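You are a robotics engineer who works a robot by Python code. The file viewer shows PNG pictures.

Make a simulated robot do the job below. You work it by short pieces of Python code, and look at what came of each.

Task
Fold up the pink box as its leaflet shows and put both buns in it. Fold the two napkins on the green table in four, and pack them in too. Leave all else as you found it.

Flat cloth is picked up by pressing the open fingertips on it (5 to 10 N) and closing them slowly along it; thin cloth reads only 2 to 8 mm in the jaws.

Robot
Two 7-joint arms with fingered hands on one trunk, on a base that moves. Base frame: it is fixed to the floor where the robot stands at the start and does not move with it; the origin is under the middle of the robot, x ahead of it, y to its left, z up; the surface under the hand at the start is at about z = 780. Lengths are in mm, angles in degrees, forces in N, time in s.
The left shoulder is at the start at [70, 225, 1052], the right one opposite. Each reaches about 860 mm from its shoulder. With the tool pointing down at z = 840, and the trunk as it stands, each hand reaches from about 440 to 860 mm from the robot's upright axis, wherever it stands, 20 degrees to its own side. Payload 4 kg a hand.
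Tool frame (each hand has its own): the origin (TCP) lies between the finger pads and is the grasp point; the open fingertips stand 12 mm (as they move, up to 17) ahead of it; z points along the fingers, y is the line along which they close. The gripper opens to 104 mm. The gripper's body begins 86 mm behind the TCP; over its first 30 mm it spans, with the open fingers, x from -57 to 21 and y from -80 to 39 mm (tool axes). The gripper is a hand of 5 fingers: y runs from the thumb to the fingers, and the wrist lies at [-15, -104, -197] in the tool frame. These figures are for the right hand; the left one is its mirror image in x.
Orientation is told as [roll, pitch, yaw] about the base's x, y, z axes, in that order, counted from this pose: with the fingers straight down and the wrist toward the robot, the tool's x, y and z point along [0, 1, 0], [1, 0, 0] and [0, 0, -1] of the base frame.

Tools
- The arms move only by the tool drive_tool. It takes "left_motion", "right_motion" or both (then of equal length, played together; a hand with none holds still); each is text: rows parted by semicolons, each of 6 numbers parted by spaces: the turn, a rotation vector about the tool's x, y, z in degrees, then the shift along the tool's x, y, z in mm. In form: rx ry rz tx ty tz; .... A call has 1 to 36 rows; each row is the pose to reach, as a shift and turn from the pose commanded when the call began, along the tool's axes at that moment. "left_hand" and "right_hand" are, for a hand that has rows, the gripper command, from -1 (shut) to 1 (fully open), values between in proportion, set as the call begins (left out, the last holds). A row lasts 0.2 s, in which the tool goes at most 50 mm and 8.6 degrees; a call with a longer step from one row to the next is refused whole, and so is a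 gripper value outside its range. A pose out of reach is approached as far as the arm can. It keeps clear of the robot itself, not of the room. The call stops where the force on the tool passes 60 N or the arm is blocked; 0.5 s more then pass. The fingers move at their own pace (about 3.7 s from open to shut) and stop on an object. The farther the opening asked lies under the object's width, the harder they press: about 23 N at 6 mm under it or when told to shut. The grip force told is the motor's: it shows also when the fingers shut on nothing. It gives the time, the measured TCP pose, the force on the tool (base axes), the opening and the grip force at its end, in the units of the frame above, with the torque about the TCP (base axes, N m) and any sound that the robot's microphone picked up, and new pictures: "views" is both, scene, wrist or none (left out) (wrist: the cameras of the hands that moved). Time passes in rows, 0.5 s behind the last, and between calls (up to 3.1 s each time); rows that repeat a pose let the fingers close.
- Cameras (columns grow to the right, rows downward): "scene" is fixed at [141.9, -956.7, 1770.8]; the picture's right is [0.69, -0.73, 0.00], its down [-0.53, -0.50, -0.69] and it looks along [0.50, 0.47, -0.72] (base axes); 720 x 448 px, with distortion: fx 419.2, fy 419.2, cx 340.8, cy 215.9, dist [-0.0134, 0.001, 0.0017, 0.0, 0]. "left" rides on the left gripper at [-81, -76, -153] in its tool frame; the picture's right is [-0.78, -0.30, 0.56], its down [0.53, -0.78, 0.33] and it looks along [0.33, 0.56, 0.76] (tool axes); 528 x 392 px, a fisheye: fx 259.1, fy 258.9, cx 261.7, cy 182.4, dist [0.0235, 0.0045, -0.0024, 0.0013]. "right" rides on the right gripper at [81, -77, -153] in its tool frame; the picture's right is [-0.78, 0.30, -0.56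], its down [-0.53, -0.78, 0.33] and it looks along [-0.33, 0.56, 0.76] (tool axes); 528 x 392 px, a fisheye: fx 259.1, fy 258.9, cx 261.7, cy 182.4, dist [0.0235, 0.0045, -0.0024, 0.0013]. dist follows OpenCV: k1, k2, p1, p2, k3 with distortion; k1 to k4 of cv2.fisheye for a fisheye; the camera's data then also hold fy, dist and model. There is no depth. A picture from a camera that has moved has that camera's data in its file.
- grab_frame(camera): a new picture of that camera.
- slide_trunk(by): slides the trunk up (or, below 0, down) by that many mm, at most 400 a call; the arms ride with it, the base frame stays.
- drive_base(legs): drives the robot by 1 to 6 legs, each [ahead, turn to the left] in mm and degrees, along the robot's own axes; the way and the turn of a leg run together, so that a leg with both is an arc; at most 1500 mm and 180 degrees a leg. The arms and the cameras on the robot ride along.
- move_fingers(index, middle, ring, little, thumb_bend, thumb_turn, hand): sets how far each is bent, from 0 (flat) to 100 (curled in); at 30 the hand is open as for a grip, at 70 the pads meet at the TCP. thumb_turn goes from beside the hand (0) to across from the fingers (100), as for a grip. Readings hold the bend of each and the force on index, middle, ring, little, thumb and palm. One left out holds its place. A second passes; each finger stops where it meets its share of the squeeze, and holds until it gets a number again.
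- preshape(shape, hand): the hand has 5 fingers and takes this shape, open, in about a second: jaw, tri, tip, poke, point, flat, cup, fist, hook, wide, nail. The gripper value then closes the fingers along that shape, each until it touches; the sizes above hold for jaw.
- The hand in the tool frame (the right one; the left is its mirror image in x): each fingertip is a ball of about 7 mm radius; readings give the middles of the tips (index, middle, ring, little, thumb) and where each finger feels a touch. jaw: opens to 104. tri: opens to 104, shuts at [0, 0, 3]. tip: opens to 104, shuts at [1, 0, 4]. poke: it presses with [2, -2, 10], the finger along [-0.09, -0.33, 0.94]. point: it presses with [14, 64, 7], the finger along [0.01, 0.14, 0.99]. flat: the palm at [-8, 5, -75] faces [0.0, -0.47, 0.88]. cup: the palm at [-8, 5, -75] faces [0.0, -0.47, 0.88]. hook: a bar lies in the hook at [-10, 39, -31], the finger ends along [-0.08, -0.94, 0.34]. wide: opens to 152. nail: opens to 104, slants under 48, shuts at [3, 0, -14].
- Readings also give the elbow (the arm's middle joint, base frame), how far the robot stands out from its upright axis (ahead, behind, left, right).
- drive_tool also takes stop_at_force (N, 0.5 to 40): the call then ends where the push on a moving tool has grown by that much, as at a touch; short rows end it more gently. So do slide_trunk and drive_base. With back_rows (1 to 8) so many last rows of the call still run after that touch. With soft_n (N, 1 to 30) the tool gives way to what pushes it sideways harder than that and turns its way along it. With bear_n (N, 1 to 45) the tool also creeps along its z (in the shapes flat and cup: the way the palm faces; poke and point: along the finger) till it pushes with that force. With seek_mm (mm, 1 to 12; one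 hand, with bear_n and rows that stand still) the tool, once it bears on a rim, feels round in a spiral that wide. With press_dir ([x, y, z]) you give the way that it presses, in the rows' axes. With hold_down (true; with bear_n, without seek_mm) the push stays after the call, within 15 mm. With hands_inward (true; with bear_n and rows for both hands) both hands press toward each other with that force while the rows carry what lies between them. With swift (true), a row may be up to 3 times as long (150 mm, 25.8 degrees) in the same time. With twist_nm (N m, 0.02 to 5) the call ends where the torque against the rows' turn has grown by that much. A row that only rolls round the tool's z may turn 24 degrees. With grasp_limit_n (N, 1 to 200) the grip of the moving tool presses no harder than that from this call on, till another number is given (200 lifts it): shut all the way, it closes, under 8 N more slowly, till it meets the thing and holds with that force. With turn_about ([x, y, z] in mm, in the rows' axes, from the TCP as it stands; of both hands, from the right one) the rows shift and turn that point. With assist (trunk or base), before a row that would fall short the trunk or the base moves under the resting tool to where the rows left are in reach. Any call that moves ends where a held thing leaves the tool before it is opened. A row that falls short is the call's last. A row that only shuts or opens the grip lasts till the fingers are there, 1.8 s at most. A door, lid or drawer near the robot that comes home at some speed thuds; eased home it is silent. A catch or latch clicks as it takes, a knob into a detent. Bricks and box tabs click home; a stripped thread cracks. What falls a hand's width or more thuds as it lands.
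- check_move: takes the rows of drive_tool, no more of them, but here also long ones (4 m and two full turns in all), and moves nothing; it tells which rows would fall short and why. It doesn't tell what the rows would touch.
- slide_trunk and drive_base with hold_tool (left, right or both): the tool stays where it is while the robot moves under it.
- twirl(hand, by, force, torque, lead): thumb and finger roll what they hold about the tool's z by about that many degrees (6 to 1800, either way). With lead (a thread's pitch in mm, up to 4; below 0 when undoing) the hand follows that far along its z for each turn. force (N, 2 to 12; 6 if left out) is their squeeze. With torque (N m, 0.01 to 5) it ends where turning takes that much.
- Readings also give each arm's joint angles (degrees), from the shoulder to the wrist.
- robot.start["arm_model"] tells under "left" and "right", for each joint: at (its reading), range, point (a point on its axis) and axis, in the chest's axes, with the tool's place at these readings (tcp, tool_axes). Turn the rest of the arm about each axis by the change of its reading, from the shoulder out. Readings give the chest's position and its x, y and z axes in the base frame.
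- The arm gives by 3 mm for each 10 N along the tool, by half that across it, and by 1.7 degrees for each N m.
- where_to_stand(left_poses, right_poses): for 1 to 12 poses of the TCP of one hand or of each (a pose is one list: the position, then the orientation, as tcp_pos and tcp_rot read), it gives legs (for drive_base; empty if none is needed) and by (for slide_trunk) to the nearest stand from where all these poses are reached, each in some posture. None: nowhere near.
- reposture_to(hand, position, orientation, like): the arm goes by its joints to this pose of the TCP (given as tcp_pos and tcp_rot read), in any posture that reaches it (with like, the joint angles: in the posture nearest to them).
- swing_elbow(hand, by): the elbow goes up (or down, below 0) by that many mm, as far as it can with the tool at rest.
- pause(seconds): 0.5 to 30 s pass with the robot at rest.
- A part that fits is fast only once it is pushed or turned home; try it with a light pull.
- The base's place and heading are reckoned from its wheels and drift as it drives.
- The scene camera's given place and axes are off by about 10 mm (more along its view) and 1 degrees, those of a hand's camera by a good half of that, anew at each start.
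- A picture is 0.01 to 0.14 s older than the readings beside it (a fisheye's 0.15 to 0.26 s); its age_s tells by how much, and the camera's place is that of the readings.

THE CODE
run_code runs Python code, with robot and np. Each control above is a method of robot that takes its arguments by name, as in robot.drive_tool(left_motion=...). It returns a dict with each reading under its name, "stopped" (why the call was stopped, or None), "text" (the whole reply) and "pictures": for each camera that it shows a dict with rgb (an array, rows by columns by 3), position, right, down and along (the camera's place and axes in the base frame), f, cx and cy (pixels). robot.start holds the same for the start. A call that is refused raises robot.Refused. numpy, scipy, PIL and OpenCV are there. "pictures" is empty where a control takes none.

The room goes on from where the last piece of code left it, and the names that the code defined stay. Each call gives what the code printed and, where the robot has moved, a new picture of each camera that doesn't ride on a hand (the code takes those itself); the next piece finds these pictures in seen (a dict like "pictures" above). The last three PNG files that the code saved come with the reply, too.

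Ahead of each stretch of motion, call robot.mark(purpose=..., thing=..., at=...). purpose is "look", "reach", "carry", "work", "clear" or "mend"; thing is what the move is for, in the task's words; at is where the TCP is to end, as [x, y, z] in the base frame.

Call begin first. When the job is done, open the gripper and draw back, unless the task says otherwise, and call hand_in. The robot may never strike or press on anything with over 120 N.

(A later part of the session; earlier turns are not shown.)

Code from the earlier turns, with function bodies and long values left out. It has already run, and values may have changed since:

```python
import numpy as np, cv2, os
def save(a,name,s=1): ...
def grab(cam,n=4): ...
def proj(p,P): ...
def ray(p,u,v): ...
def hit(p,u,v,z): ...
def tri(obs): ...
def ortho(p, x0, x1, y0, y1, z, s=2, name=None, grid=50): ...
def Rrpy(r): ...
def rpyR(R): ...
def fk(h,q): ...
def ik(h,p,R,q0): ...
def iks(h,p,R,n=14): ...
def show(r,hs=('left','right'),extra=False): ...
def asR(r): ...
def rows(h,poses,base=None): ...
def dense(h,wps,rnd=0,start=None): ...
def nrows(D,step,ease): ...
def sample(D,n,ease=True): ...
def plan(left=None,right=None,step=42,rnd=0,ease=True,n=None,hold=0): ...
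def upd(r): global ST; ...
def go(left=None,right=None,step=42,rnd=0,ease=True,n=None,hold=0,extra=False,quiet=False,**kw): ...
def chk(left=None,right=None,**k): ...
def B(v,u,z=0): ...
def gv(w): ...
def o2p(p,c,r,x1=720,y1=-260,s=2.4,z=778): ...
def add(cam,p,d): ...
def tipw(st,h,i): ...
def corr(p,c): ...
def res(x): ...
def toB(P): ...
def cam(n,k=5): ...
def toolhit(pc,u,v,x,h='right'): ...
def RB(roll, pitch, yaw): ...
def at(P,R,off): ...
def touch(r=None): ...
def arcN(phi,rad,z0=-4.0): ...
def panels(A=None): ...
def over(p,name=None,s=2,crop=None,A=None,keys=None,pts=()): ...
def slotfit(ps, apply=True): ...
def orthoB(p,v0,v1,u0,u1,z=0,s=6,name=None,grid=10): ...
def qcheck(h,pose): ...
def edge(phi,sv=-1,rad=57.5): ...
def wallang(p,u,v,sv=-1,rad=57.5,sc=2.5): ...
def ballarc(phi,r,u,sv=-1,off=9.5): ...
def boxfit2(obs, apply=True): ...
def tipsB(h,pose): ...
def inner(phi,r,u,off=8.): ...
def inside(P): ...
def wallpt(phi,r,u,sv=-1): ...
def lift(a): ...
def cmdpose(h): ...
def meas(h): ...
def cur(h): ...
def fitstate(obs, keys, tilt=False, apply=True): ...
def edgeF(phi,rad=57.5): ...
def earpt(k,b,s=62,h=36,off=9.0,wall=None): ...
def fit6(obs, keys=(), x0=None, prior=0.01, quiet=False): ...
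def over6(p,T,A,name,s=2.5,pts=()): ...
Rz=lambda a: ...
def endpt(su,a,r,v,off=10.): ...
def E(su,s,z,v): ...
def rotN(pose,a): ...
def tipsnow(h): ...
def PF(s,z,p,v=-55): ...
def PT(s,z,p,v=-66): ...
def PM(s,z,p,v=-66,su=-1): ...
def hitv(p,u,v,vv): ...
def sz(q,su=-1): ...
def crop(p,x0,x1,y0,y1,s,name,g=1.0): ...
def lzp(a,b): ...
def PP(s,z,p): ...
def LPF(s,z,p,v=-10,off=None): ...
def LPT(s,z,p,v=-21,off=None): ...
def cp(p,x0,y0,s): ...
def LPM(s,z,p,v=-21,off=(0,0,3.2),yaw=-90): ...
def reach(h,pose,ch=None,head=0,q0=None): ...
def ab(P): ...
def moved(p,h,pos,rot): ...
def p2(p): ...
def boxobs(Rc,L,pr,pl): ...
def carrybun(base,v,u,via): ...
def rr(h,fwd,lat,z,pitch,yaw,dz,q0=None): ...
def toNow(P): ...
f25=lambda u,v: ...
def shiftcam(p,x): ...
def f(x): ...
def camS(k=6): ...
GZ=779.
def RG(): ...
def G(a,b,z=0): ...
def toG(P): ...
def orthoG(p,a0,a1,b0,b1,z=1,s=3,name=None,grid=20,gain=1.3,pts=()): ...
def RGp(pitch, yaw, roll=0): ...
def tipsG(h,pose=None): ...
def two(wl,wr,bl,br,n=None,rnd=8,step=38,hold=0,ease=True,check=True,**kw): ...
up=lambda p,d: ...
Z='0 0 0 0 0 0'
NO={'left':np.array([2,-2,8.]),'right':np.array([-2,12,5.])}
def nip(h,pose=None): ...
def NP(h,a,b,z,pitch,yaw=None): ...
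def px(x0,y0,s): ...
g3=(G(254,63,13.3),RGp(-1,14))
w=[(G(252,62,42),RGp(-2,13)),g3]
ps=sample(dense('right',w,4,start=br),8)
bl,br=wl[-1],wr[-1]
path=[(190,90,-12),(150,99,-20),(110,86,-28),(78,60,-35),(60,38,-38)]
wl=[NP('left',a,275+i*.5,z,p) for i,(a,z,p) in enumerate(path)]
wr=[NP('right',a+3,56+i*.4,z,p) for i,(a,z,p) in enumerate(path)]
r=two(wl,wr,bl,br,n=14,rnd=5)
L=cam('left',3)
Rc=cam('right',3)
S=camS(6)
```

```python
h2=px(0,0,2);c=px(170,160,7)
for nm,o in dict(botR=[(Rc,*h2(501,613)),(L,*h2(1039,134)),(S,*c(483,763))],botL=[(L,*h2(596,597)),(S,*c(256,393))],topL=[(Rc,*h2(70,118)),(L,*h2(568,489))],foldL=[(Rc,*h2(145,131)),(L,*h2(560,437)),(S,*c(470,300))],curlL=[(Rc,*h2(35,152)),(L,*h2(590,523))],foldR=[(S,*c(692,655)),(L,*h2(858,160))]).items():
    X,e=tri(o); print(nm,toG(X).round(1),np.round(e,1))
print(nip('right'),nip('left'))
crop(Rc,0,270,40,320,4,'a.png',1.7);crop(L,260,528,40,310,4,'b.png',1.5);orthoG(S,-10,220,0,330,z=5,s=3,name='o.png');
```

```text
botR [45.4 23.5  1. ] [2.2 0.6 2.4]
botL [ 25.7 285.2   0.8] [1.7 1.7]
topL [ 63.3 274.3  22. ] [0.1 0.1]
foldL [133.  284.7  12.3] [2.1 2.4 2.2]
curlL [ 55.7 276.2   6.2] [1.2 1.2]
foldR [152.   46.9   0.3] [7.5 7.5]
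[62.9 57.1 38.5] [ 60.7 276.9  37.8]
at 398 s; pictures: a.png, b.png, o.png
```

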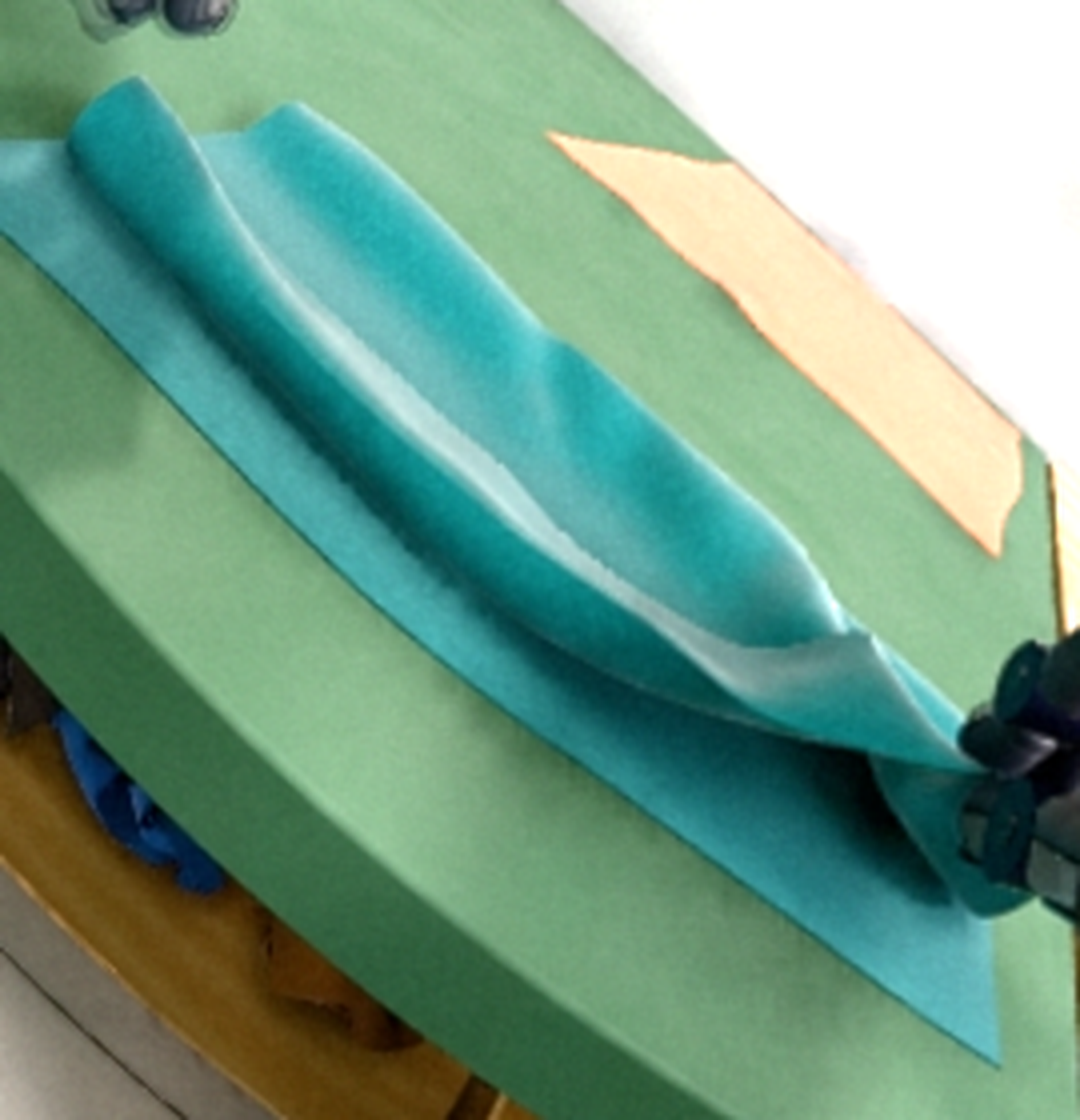

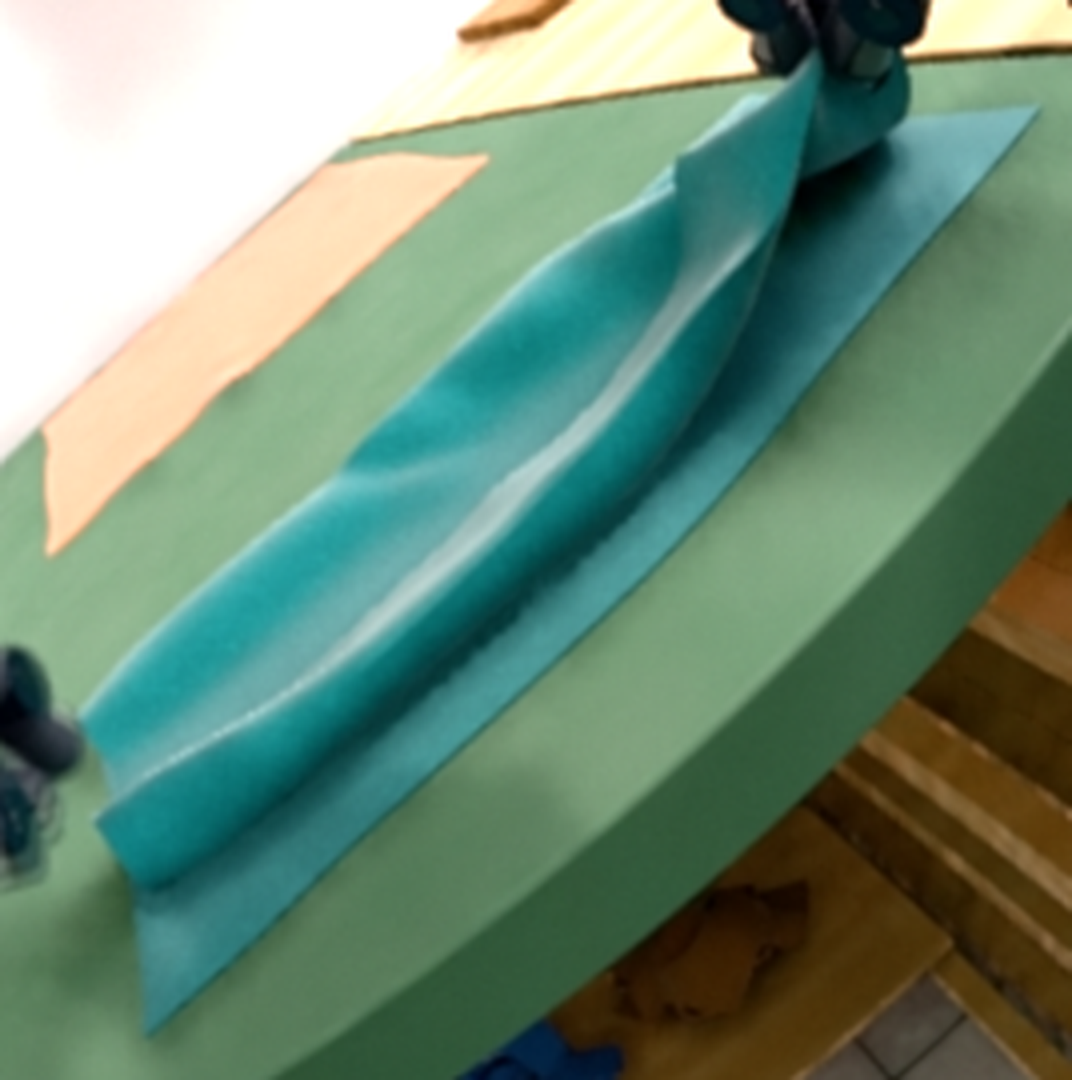

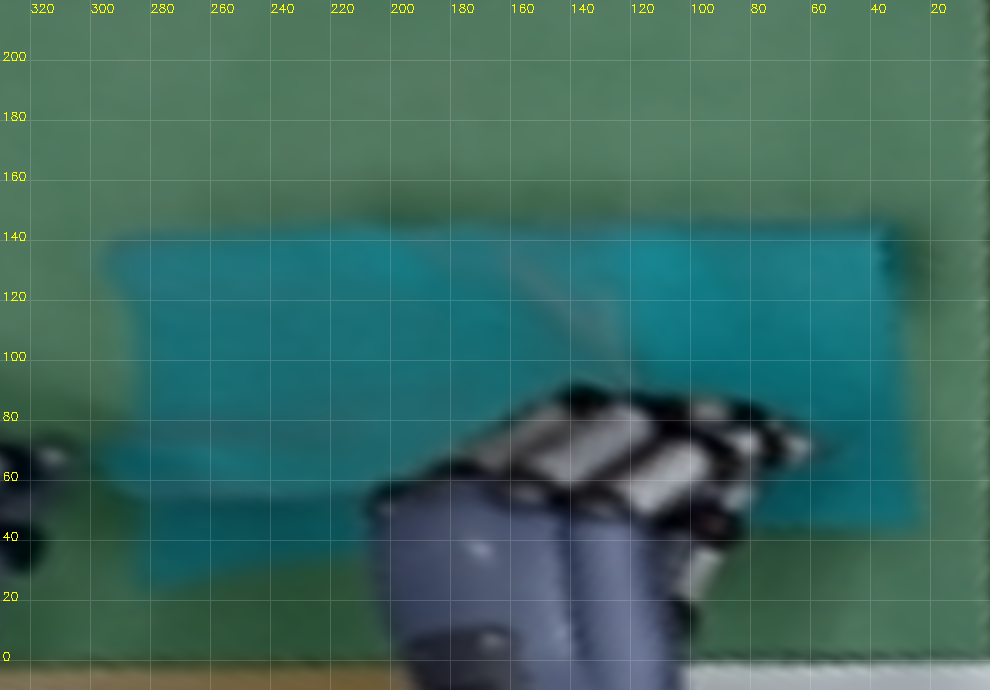

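```python
bl=wl[-1]; br=wr[-1]
g4=(G(66,263,16.5),RGp(0,-8))
w=[(G(68,264,52),RGp(-8,-8)),(G(67,263,38),RGp(0,-8)),g4]
robot.mark(purpose='mend',thing='teal napkin: left corner',at=[float(x) for x in g4[0]])
ps=sample(dense('left',w,4,start=bl),11)
m=rows('left',ps,base=bl); t=robot.check_move(left_motion=m)['text']; print(t[:80]); assert t.startswith('every')
r=upd(robot.drive_tool(left_motion=m,left_hand=gv(32))); show(r,extra=True); print(tipsG('left').tolist())
L=cam('left',2);Rc=cam('right',2)
crop(Rc,0,150,0,150,7,'a.png',1.7);crop(L,200,400,140,340,5,'b.png',1.5)
```

```text
every row is in reach
left fingertips at the last pose, as now bent (base frame)
t 402.0 stopped: None
  left [572.1, -9.3, 795.0] [-0.2, 0.0, -25.5] F [0.4, -2.4, 2.1] w 30.3 gf 0.0 ff [0.0, 0.0, 0.0, 0.0, 0.0, 0.0]
    tips [[-6.1, 22.4, 4.0], [11.1, 23.3, 3.0], [28.2, 22.6, 0.1], [42.1, 26.1, -13.3], [0.6, -23.8, 2.5]] bend [58.0, 58.0, 58.0, 58.0, 58.0, 100.0] q [32.6, 33.1, -57.4, 116.2, 15.6, -81.7, 55.6] elb [429.0, 351.0, 936.0]
  right [507.3, -204.3, 825.4] [-8.0, -37.2, -5.0] F [1.5, -0.8, 0.8] w 0.0 gf 23.4 ff [0.0, 0.1, 0.0, 0.0, 0.0, 0.1]
    tips [[5.8, 0.5, 3.8], [-7.2, 0.2, 3.7], [-26.3, 0.2, 0.1], [-43.4, 1.9, -12.2], [1.5, -11.4, 3.6]] bend [71.0, 71.0, 72.0, 72.0, 67.0, 100.0] q [15.6, 40.4, -61.5, 123.3, -38.4, -61.6, 71.3] elb [90.0, -397.0, 921.0]
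  > left joints allow a turn about the tool's z of: [230.0, -50.0]
[[87.8, 253.8, 12.0], [91.0, 270.7, 13.0], [92.7, 287.7, 15.8], [98.1, 301.0, 29.2], [42.9, 266.7, 13.5]]
at 405 s; pictures: scene, a.png, b.png
```

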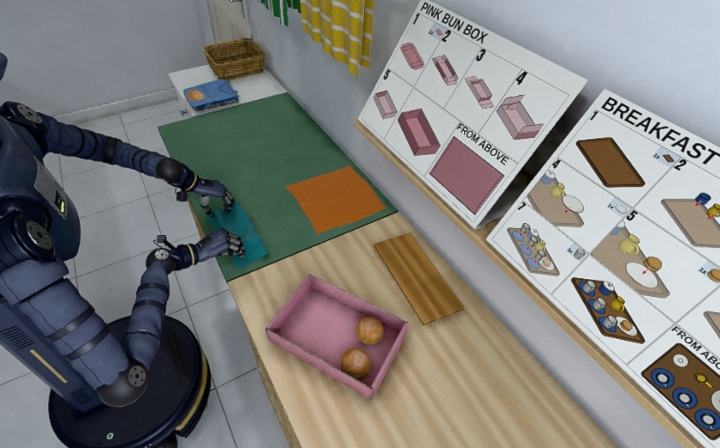

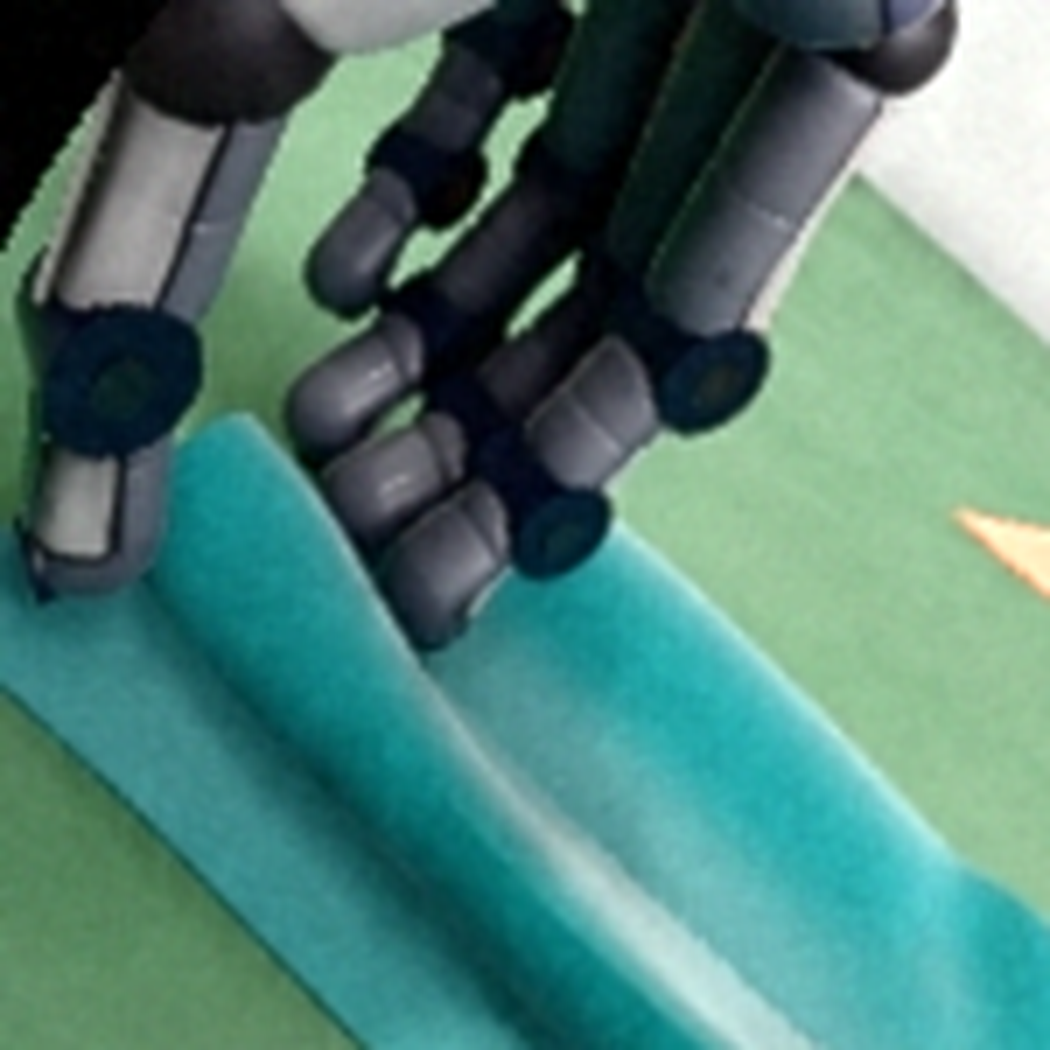

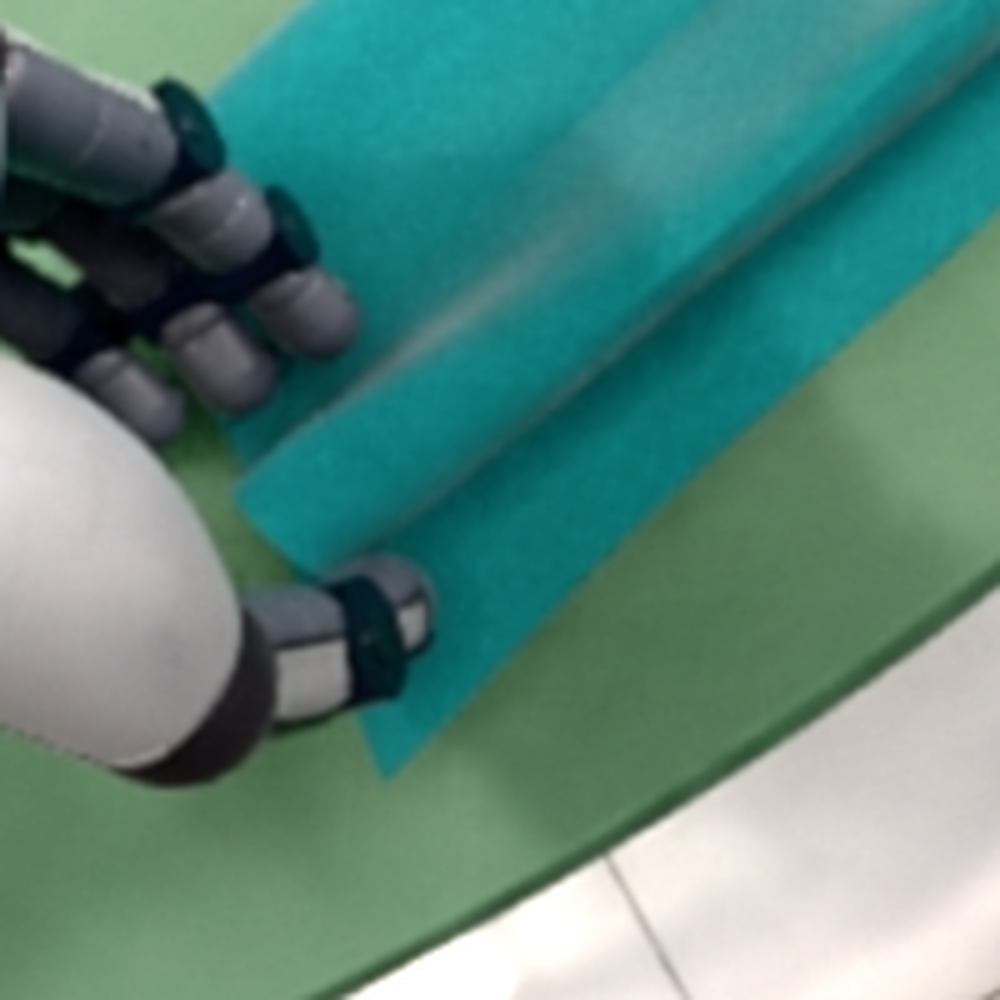

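```python
g5=(G(61,263,18),g4[1])
ps=sample(dense('left',[g5],0,start=g4),4,False)+[g5]*3
r=upd(robot.drive_tool(left_motion=rows('left',ps,base=g4),left_hand=-1)); show(r,['left'],extra=True); print(tipsG('left').tolist())
L=cam('left',1);Rc=cam('right',1)
crop(Rc,0,150,0,150,7,'a.png',1.7);crop(L,200,400,140,340,5,'b.png',1.5)
```

```text
t 410.4 stopped: None
  left [567.6, -7.6, 797.3] [-0.2, -0.1, -25.5] F [1.5, -2.2, -0.9] w 0.0 gf 23.1 ff [0.0, 0.1, 0.0, 0.1, 0.0, 0.0]
    tips [[-6.6, 4.0, 5.3], [12.2, 1.6, 4.1], [28.2, 0.2, -0.2], [42.7, 1.7, -11.0], [-0.2, -9.2, 3.3]] bend [70.0, 71.0, 72.0, 72.0, 70.0, 100.0] q [32.3, 33.4, -57.4, 117.3, 15.3, -82.3, 55.9] elb [428.0, 352.0, 936.0]
  > left joints allow a turn about the tool's z of: [230.0, -50.0]
[[64.7, 256.0, 13.0], [64.9, 275.0, 14.2], [65.7, 291.1, 18.4], [69.2, 305.3, 29.2], [52.5, 264.2, 15.0]]
at 412 s; pictures: scene, a.png, b.png
```

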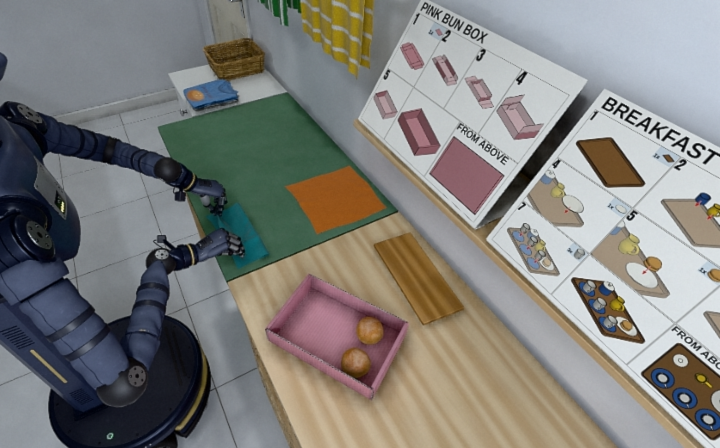

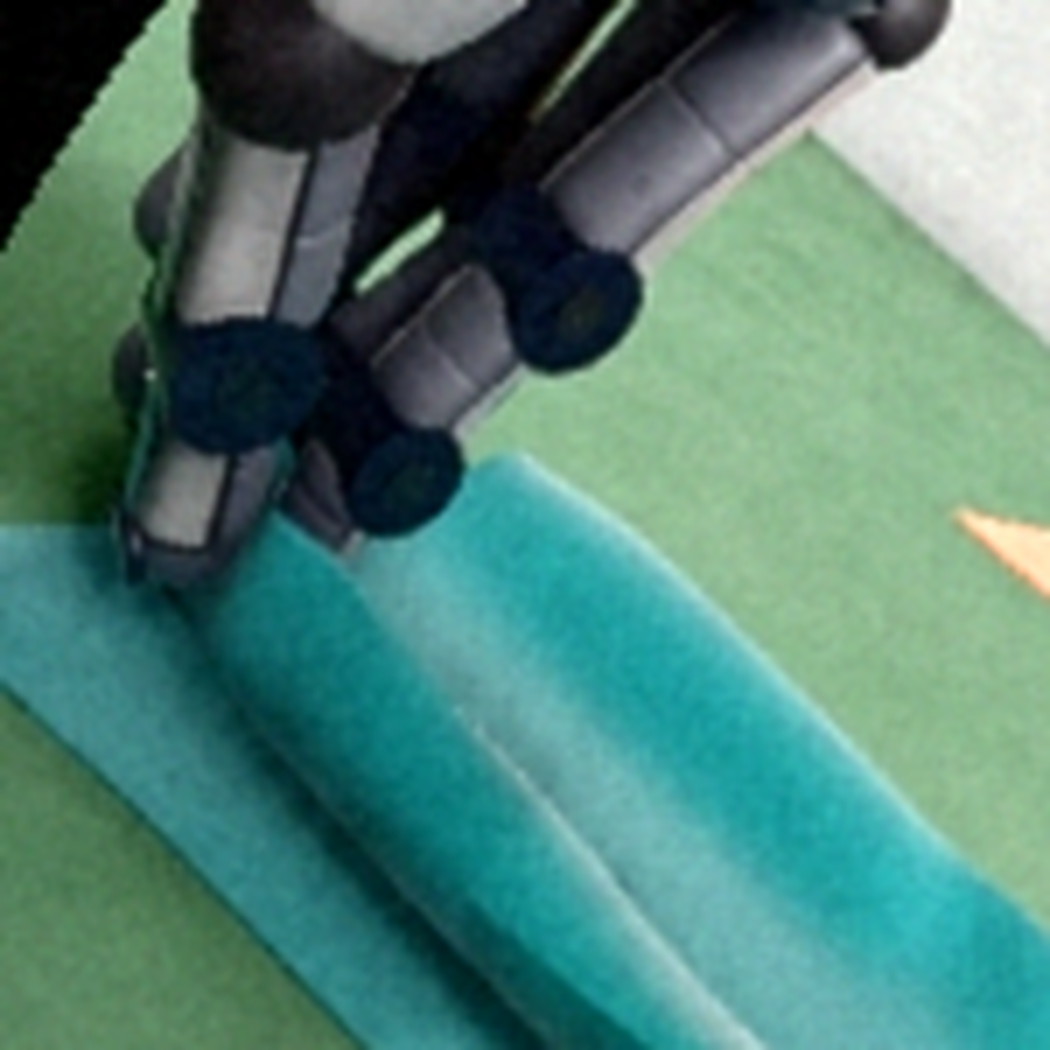

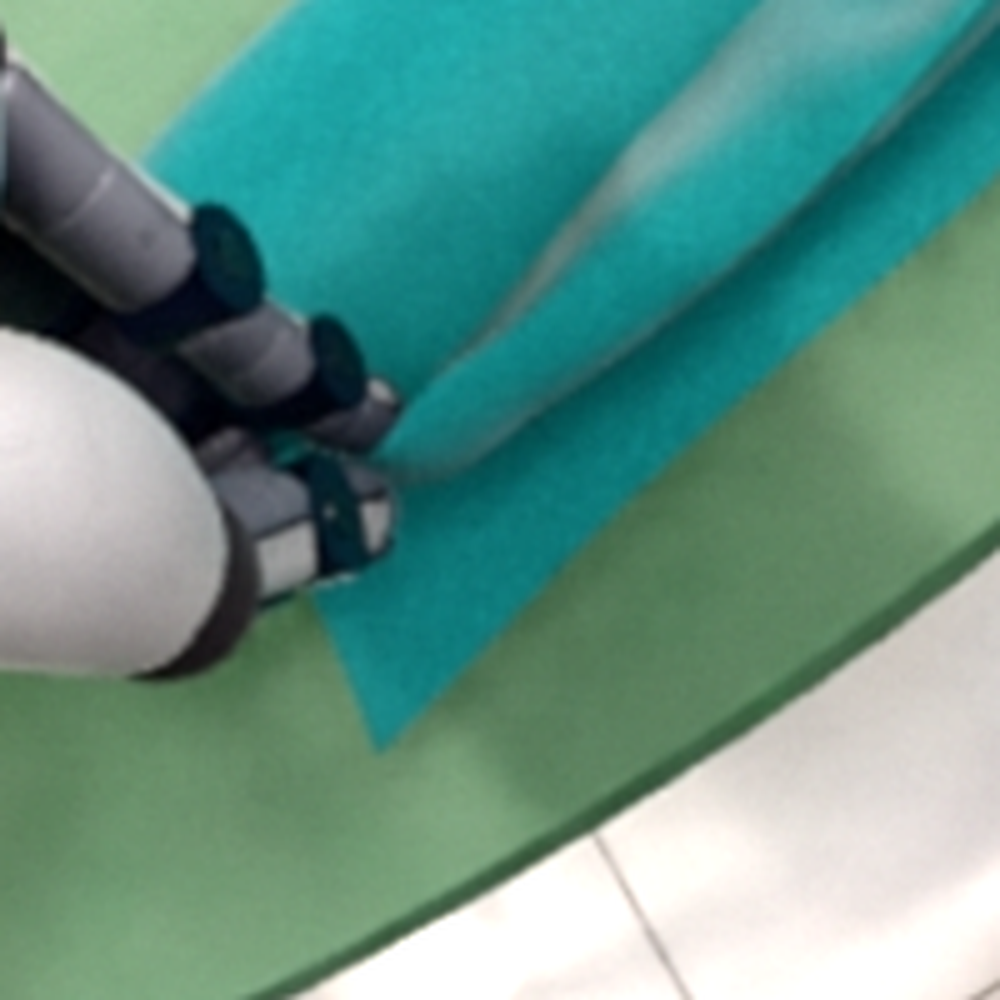

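```python
NO['left']=np.array([1.5,-3.5,4.]); print(nip('left'),nip('right'))
bl=g5
wl=[NP('left',70,267,52,-4,-8),NP('left',105,273,98,-8,-8),NP('left',155,280,127,-10,-8)]
wr=[NP('right',80,57,56,-34),NP('right',122,56,87,-26),NP('right',173,56,104,-18)]
robot.mark(purpose='mend',thing='teal napkin: first fold',at=[float(x) for x in NP('right',78,49,17,-40)[0]])
r=two(wl,wr,bl,br,n=10,rnd=5)
L=cam('left',1);Rc=cam('right',1);S=camS(1)
save(Rc['rgb'],'r.png',2); save(L['rgb'],'l.png',2);crop(S,170,330,160,300,7,'s.png',1.3)
```

```text
[ 58.4 265.1  14.3] [62.8 57.  38.3]
t 415.5 stopped: None
  left [663.5, -23.3, 911.1] [1.3, -9.6, -25.8] F [-1.1, -6.0, -0.3] w 0.0 gf 23.4 ff [0.1, 0.0, 0.1, 0.0, 0.1, 0.0]
    tips [[-6.6, 4.0, 5.3], [12.6, 0.6, 3.6], [27.4, -0.8, 0.6], [42.8, 1.2, -11.9], [1.2, -7.5, 2.4]] bend [69.0, 71.0, 72.0, 72.0, 70.0, 100.0] q [45.8, 31.7, -50.7, 112.5, 21.3, -83.3, 48.3] elb [477.0, 328.0, 979.0]
  right [615.5, -238.2, 891.3] [-3.0, -17.7, -7.0] F [-0.4, 4.7, -2.2] w 0.0 gf 22.7 ff [0.1, 0.1, 0.1, 0.1, 0.1, 0.0]
    tips [[6.2, 2.0, 3.6], [-6.9, 0.2, 5.0], [-26.3, 0.2, 0.1], [-43.4, 1.9, -12.2], [1.5, -11.4, 3.6]] bend [70.0, 71.0, 72.0, 72.0, 67.0, 100.0] q [43.6, 33.9, -54.8, 110.1, 13.5, -70.0, 49.0] elb [217.0, -408.0, 975.0]
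  > left joints allow a turn about the tool's z of: [220.0, -50.0]
  > right joints allow a turn about the tool's z of: [90.0, -220.0]
at 416 s; pictures: scene, r.png, l.png, s.png
```

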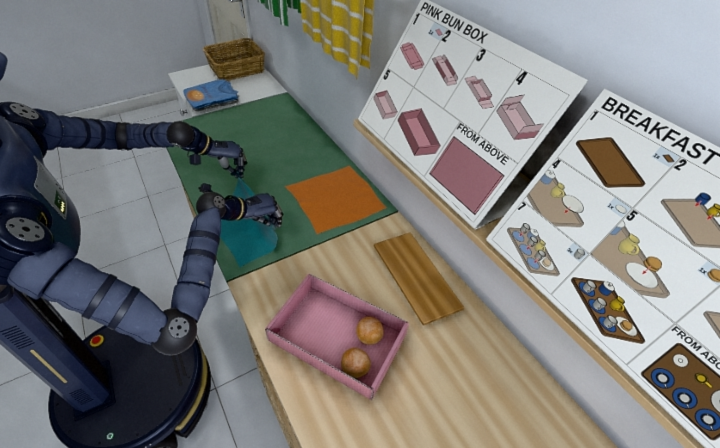

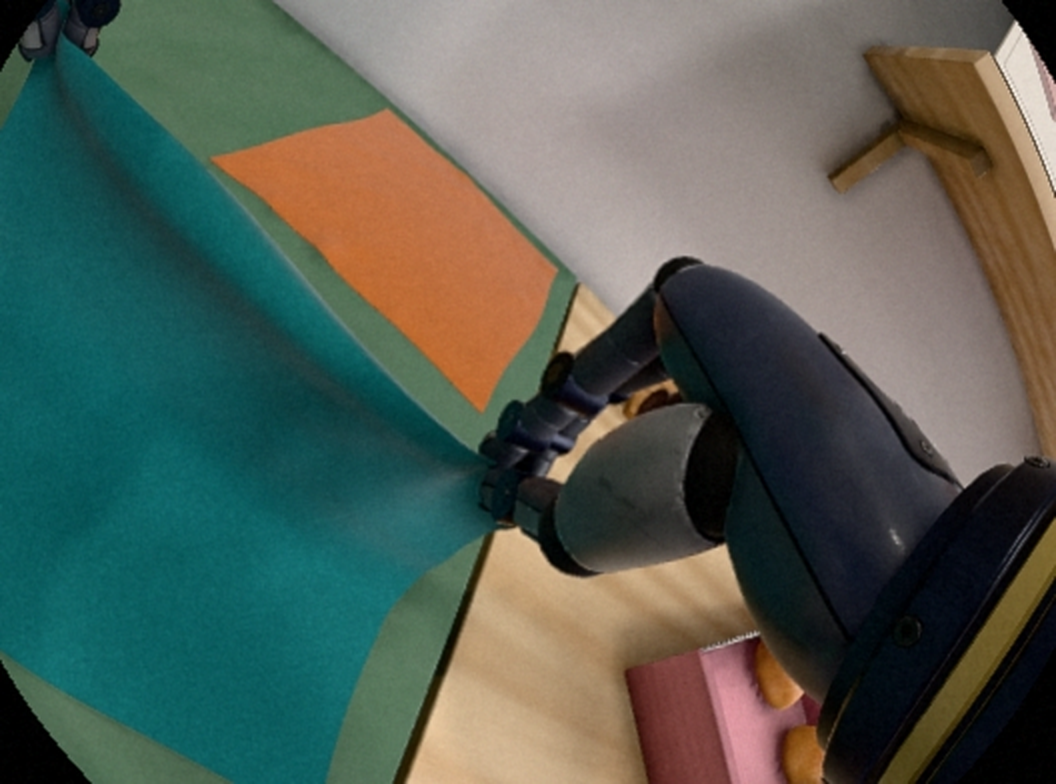

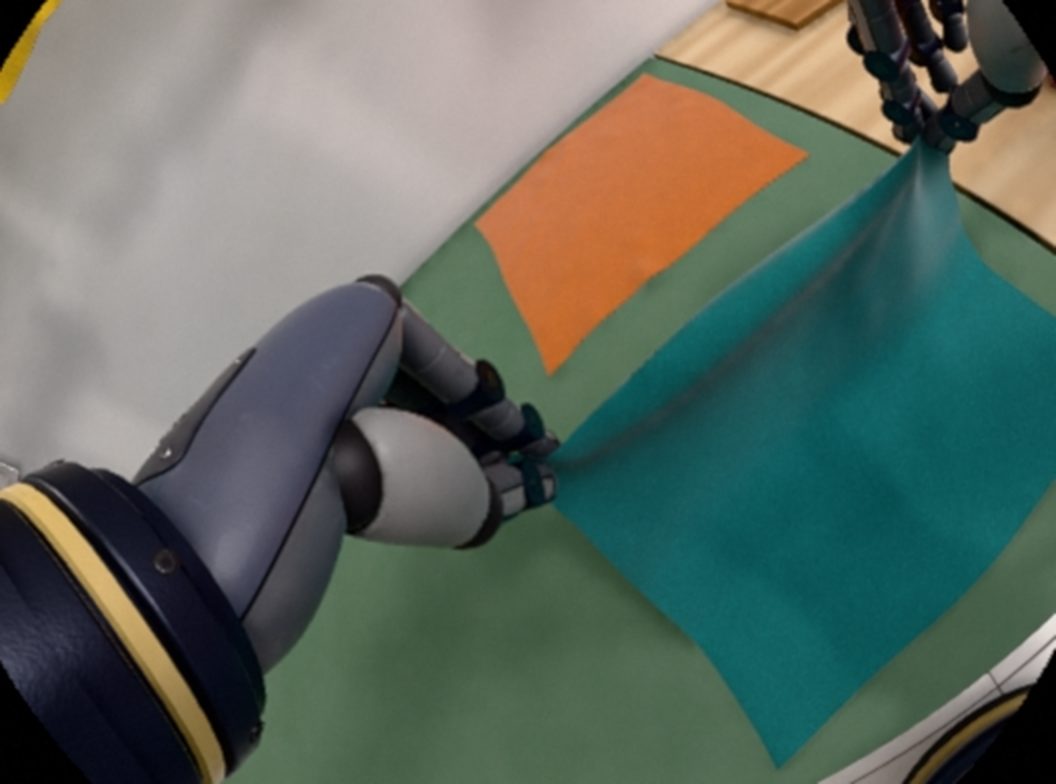

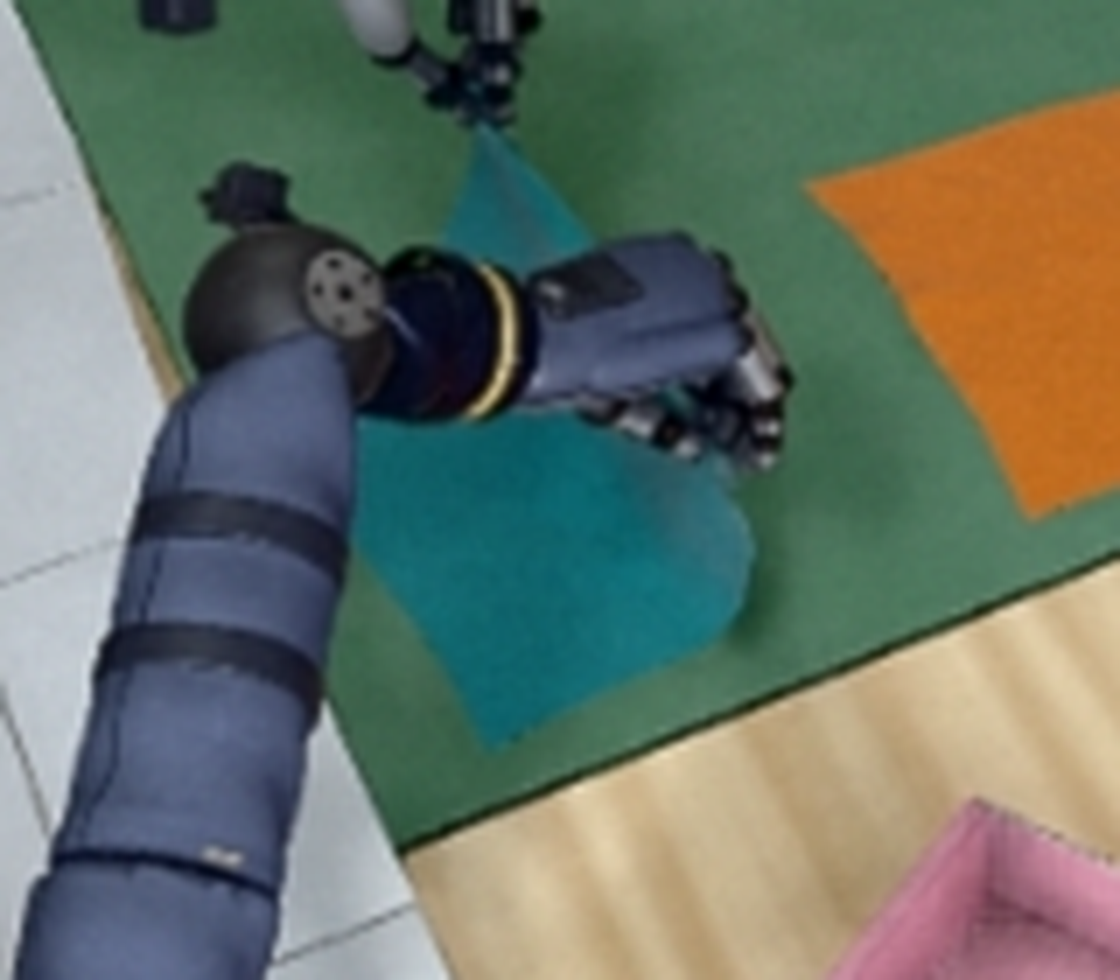

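```python
bL=toG(hit(L,*h2(780,769),GZ+1)); bR=toG(hit(S,*c(497,752),GZ+1)); print(bL,bR)
t=(bL-bR)[:2]; t/=np.linalg.norm(t); n=np.array([t[1],-t[0]])
eL=bL[:2]+10*n-16*t; eR=bR[:2]+33*n+22*t; print(eL,eR,np.linalg.norm(eL-eR),np.linalg.norm(nip('left')-nip('right')))
bl,br=wl[-1],wr[-1]
def arc(h,e,rad,angs,pitches,yaw):
    return [NP(h,*(e+n*rad*(1-np.cos(np.radians(a)))),max(16,5+rad*np.sin(np.radians(a))),p,yaw) for a,p in zip(angs,pitches)]
wl=arc('left',eL,114,(70,48,27,12,0),(-17,-25,-32,-36,-37),-8); wr=arc('right',eR,92,(70,48,27,12,0),(-24,-30,-35,-38,-39),10)
for x,y in zip(wl,wr): print(nip('left',x),nip('right',y),np.linalg.norm(nip('left',x)-nip('right',y)).round())
robot.mark(purpose='work',thing='teal napkin: first fold',at=[float(x) for x in wr[-1][0]])
r=two(wl,wr,bl,br,n=11,rnd=3)
L=cam('left',1);Rc=cam('right',1);S=camS(1)
crop(Rc,0,270,40,320,4,'a.png',1.7);crop(L,260,528,40,310,4,'b.png',1.5);orthoG(S,-10,220,0,330,z=5,s=3,name='o.png');
```

```text
[ 14.45582786 283.89173722   1.        ] [54.3065851  28.33535699  1.        ]
[ 26.80162251 269.62354342] [83.52288139 55.15713976] 221.84034688706177 223.71653939751525
[100.9 281.2 112.1] [143.3  64.5  91.5] 222.0
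[ 64.1 275.4  89.7] [113.6  59.8  73.4] 222.0
[ 39.1 271.5  56.8] [93.4 56.7 46.8] 222.0
[ 29.3 270.   28.7] [85.5 55.5 24.1] 222.0
[ 26.8 269.6  16. ] [83.5 55.2 16. ] 222.0
t 418.2 stopped: None
  left [535.6, 6.2, 799.8] [6.2, -36.6, -27.8] F [-0.4, -3.9, 3.4] w 0.0 gf 23.0 ff [0.1, 0.0, 0.0, 0.0, 0.0, 0.0]
    tips [[-6.0, 4.5, 4.5], [12.6, 0.6, 3.6], [27.4, -0.8, 0.6], [42.8, 1.2, -11.9], [1.1, -6.9, 3.4]] bend [69.0, 71.0, 72.0, 72.0, 70.0, 100.0] q [13.9, 38.9, -69.5, 123.0, -46.7, -69.3, 78.4] elb [351.0, 405.0, 913.0]
  right [526.3, -212.5, 803.8] [-7.9, -38.0, -4.9] F [3.4, 1.8, 0.6] w 0.0 gf 23.4 ff [0.0, 0.0, 0.0, 0.1, 0.0, 0.1]
    tips [[6.1, 1.5, 4.1], [-6.9, 0.2, 5.0], [-26.3, 0.2, 0.1], [-43.4, 1.9, -12.2], [1.5, -11.4, 3.6]] bend [71.0, 71.0, 72.0, 72.0, 67.0, 100.0] q [16.0, 39.0, -61.1, 116.7, -41.0, -56.7, 75.0] elb [95.0, -392.0, 918.0]
  > left joints allow a turn about the tool's z of: [310.0, -100.0]
  > right joints allow a turn about the tool's z of: [100.0, -110.0]
at 418 s; pictures: scene, a.png, b.png, o.png
```

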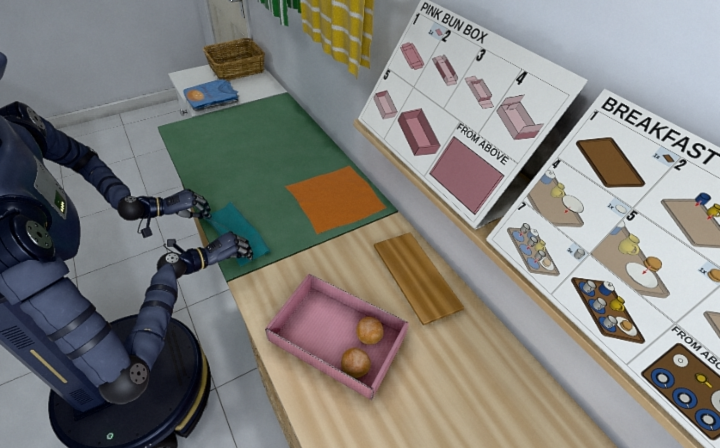

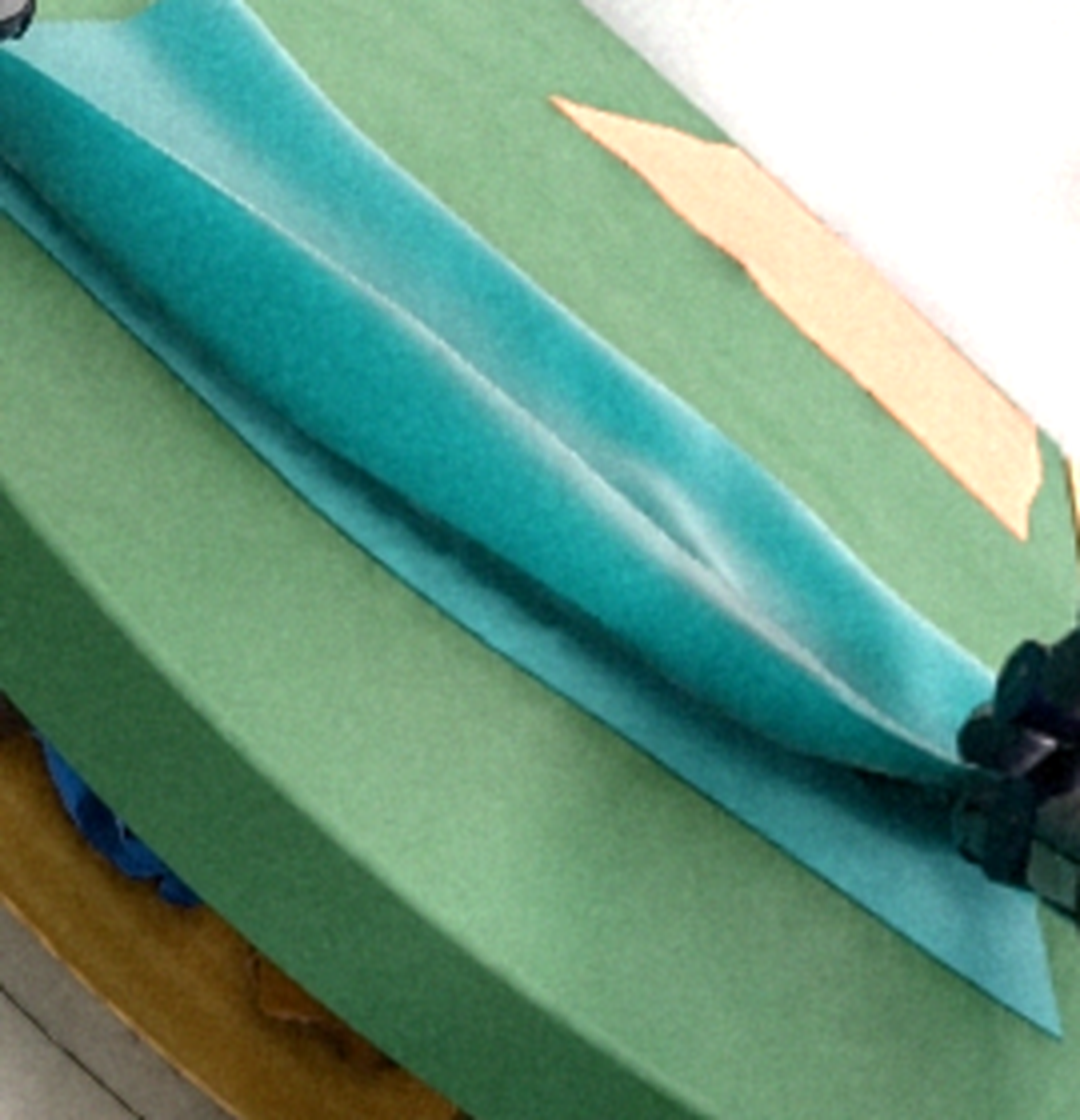

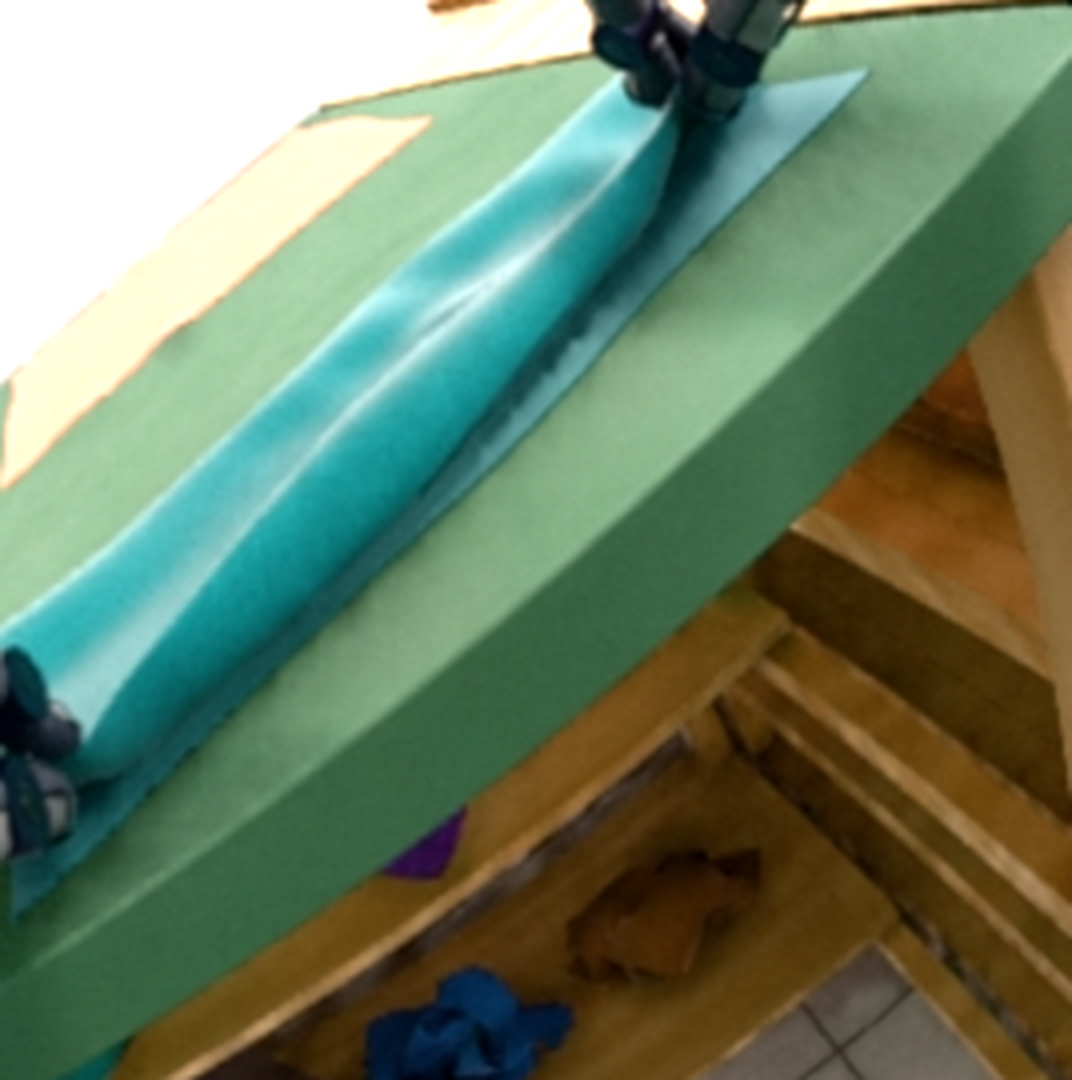

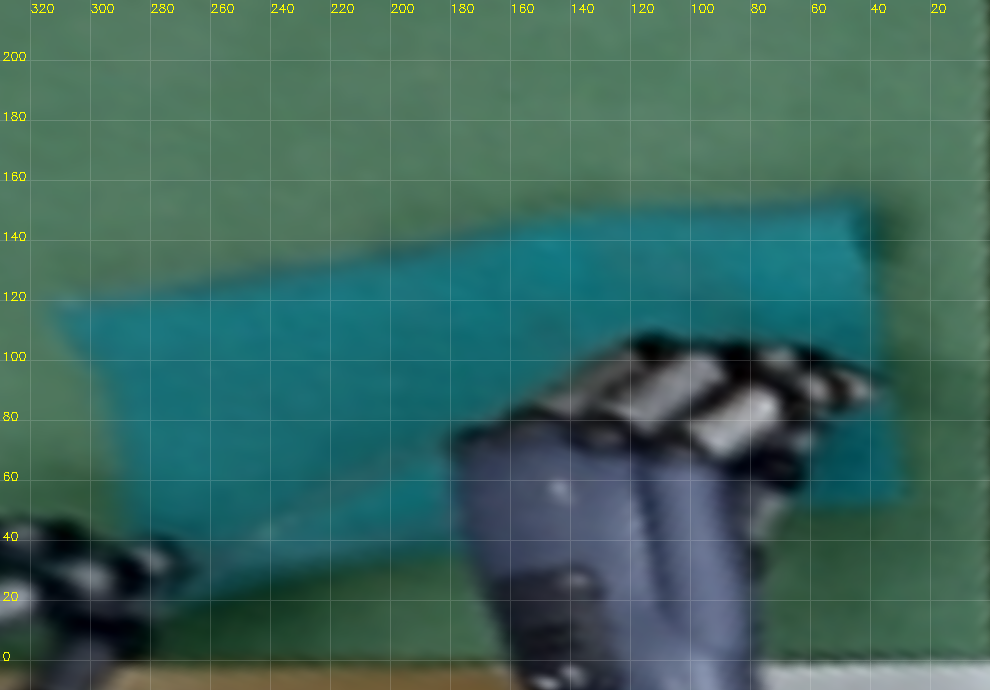

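```python
L=cam('left',3);Rc=cam('right',3);S=camS(6)
crop(Rc,0,130,0,130,8,'a.png',1.9);crop(L,230,360,170,300,8,'b.png',1.6);crop(S,190,285,190,275,12,'s.png',1.5)
print(nip('left'),nip('right'))
```

```text
[ 26.8 268.6  15.7] [83.7 54.9 16.7]
at 418 s; pictures: a.png, b.png, s.png
```

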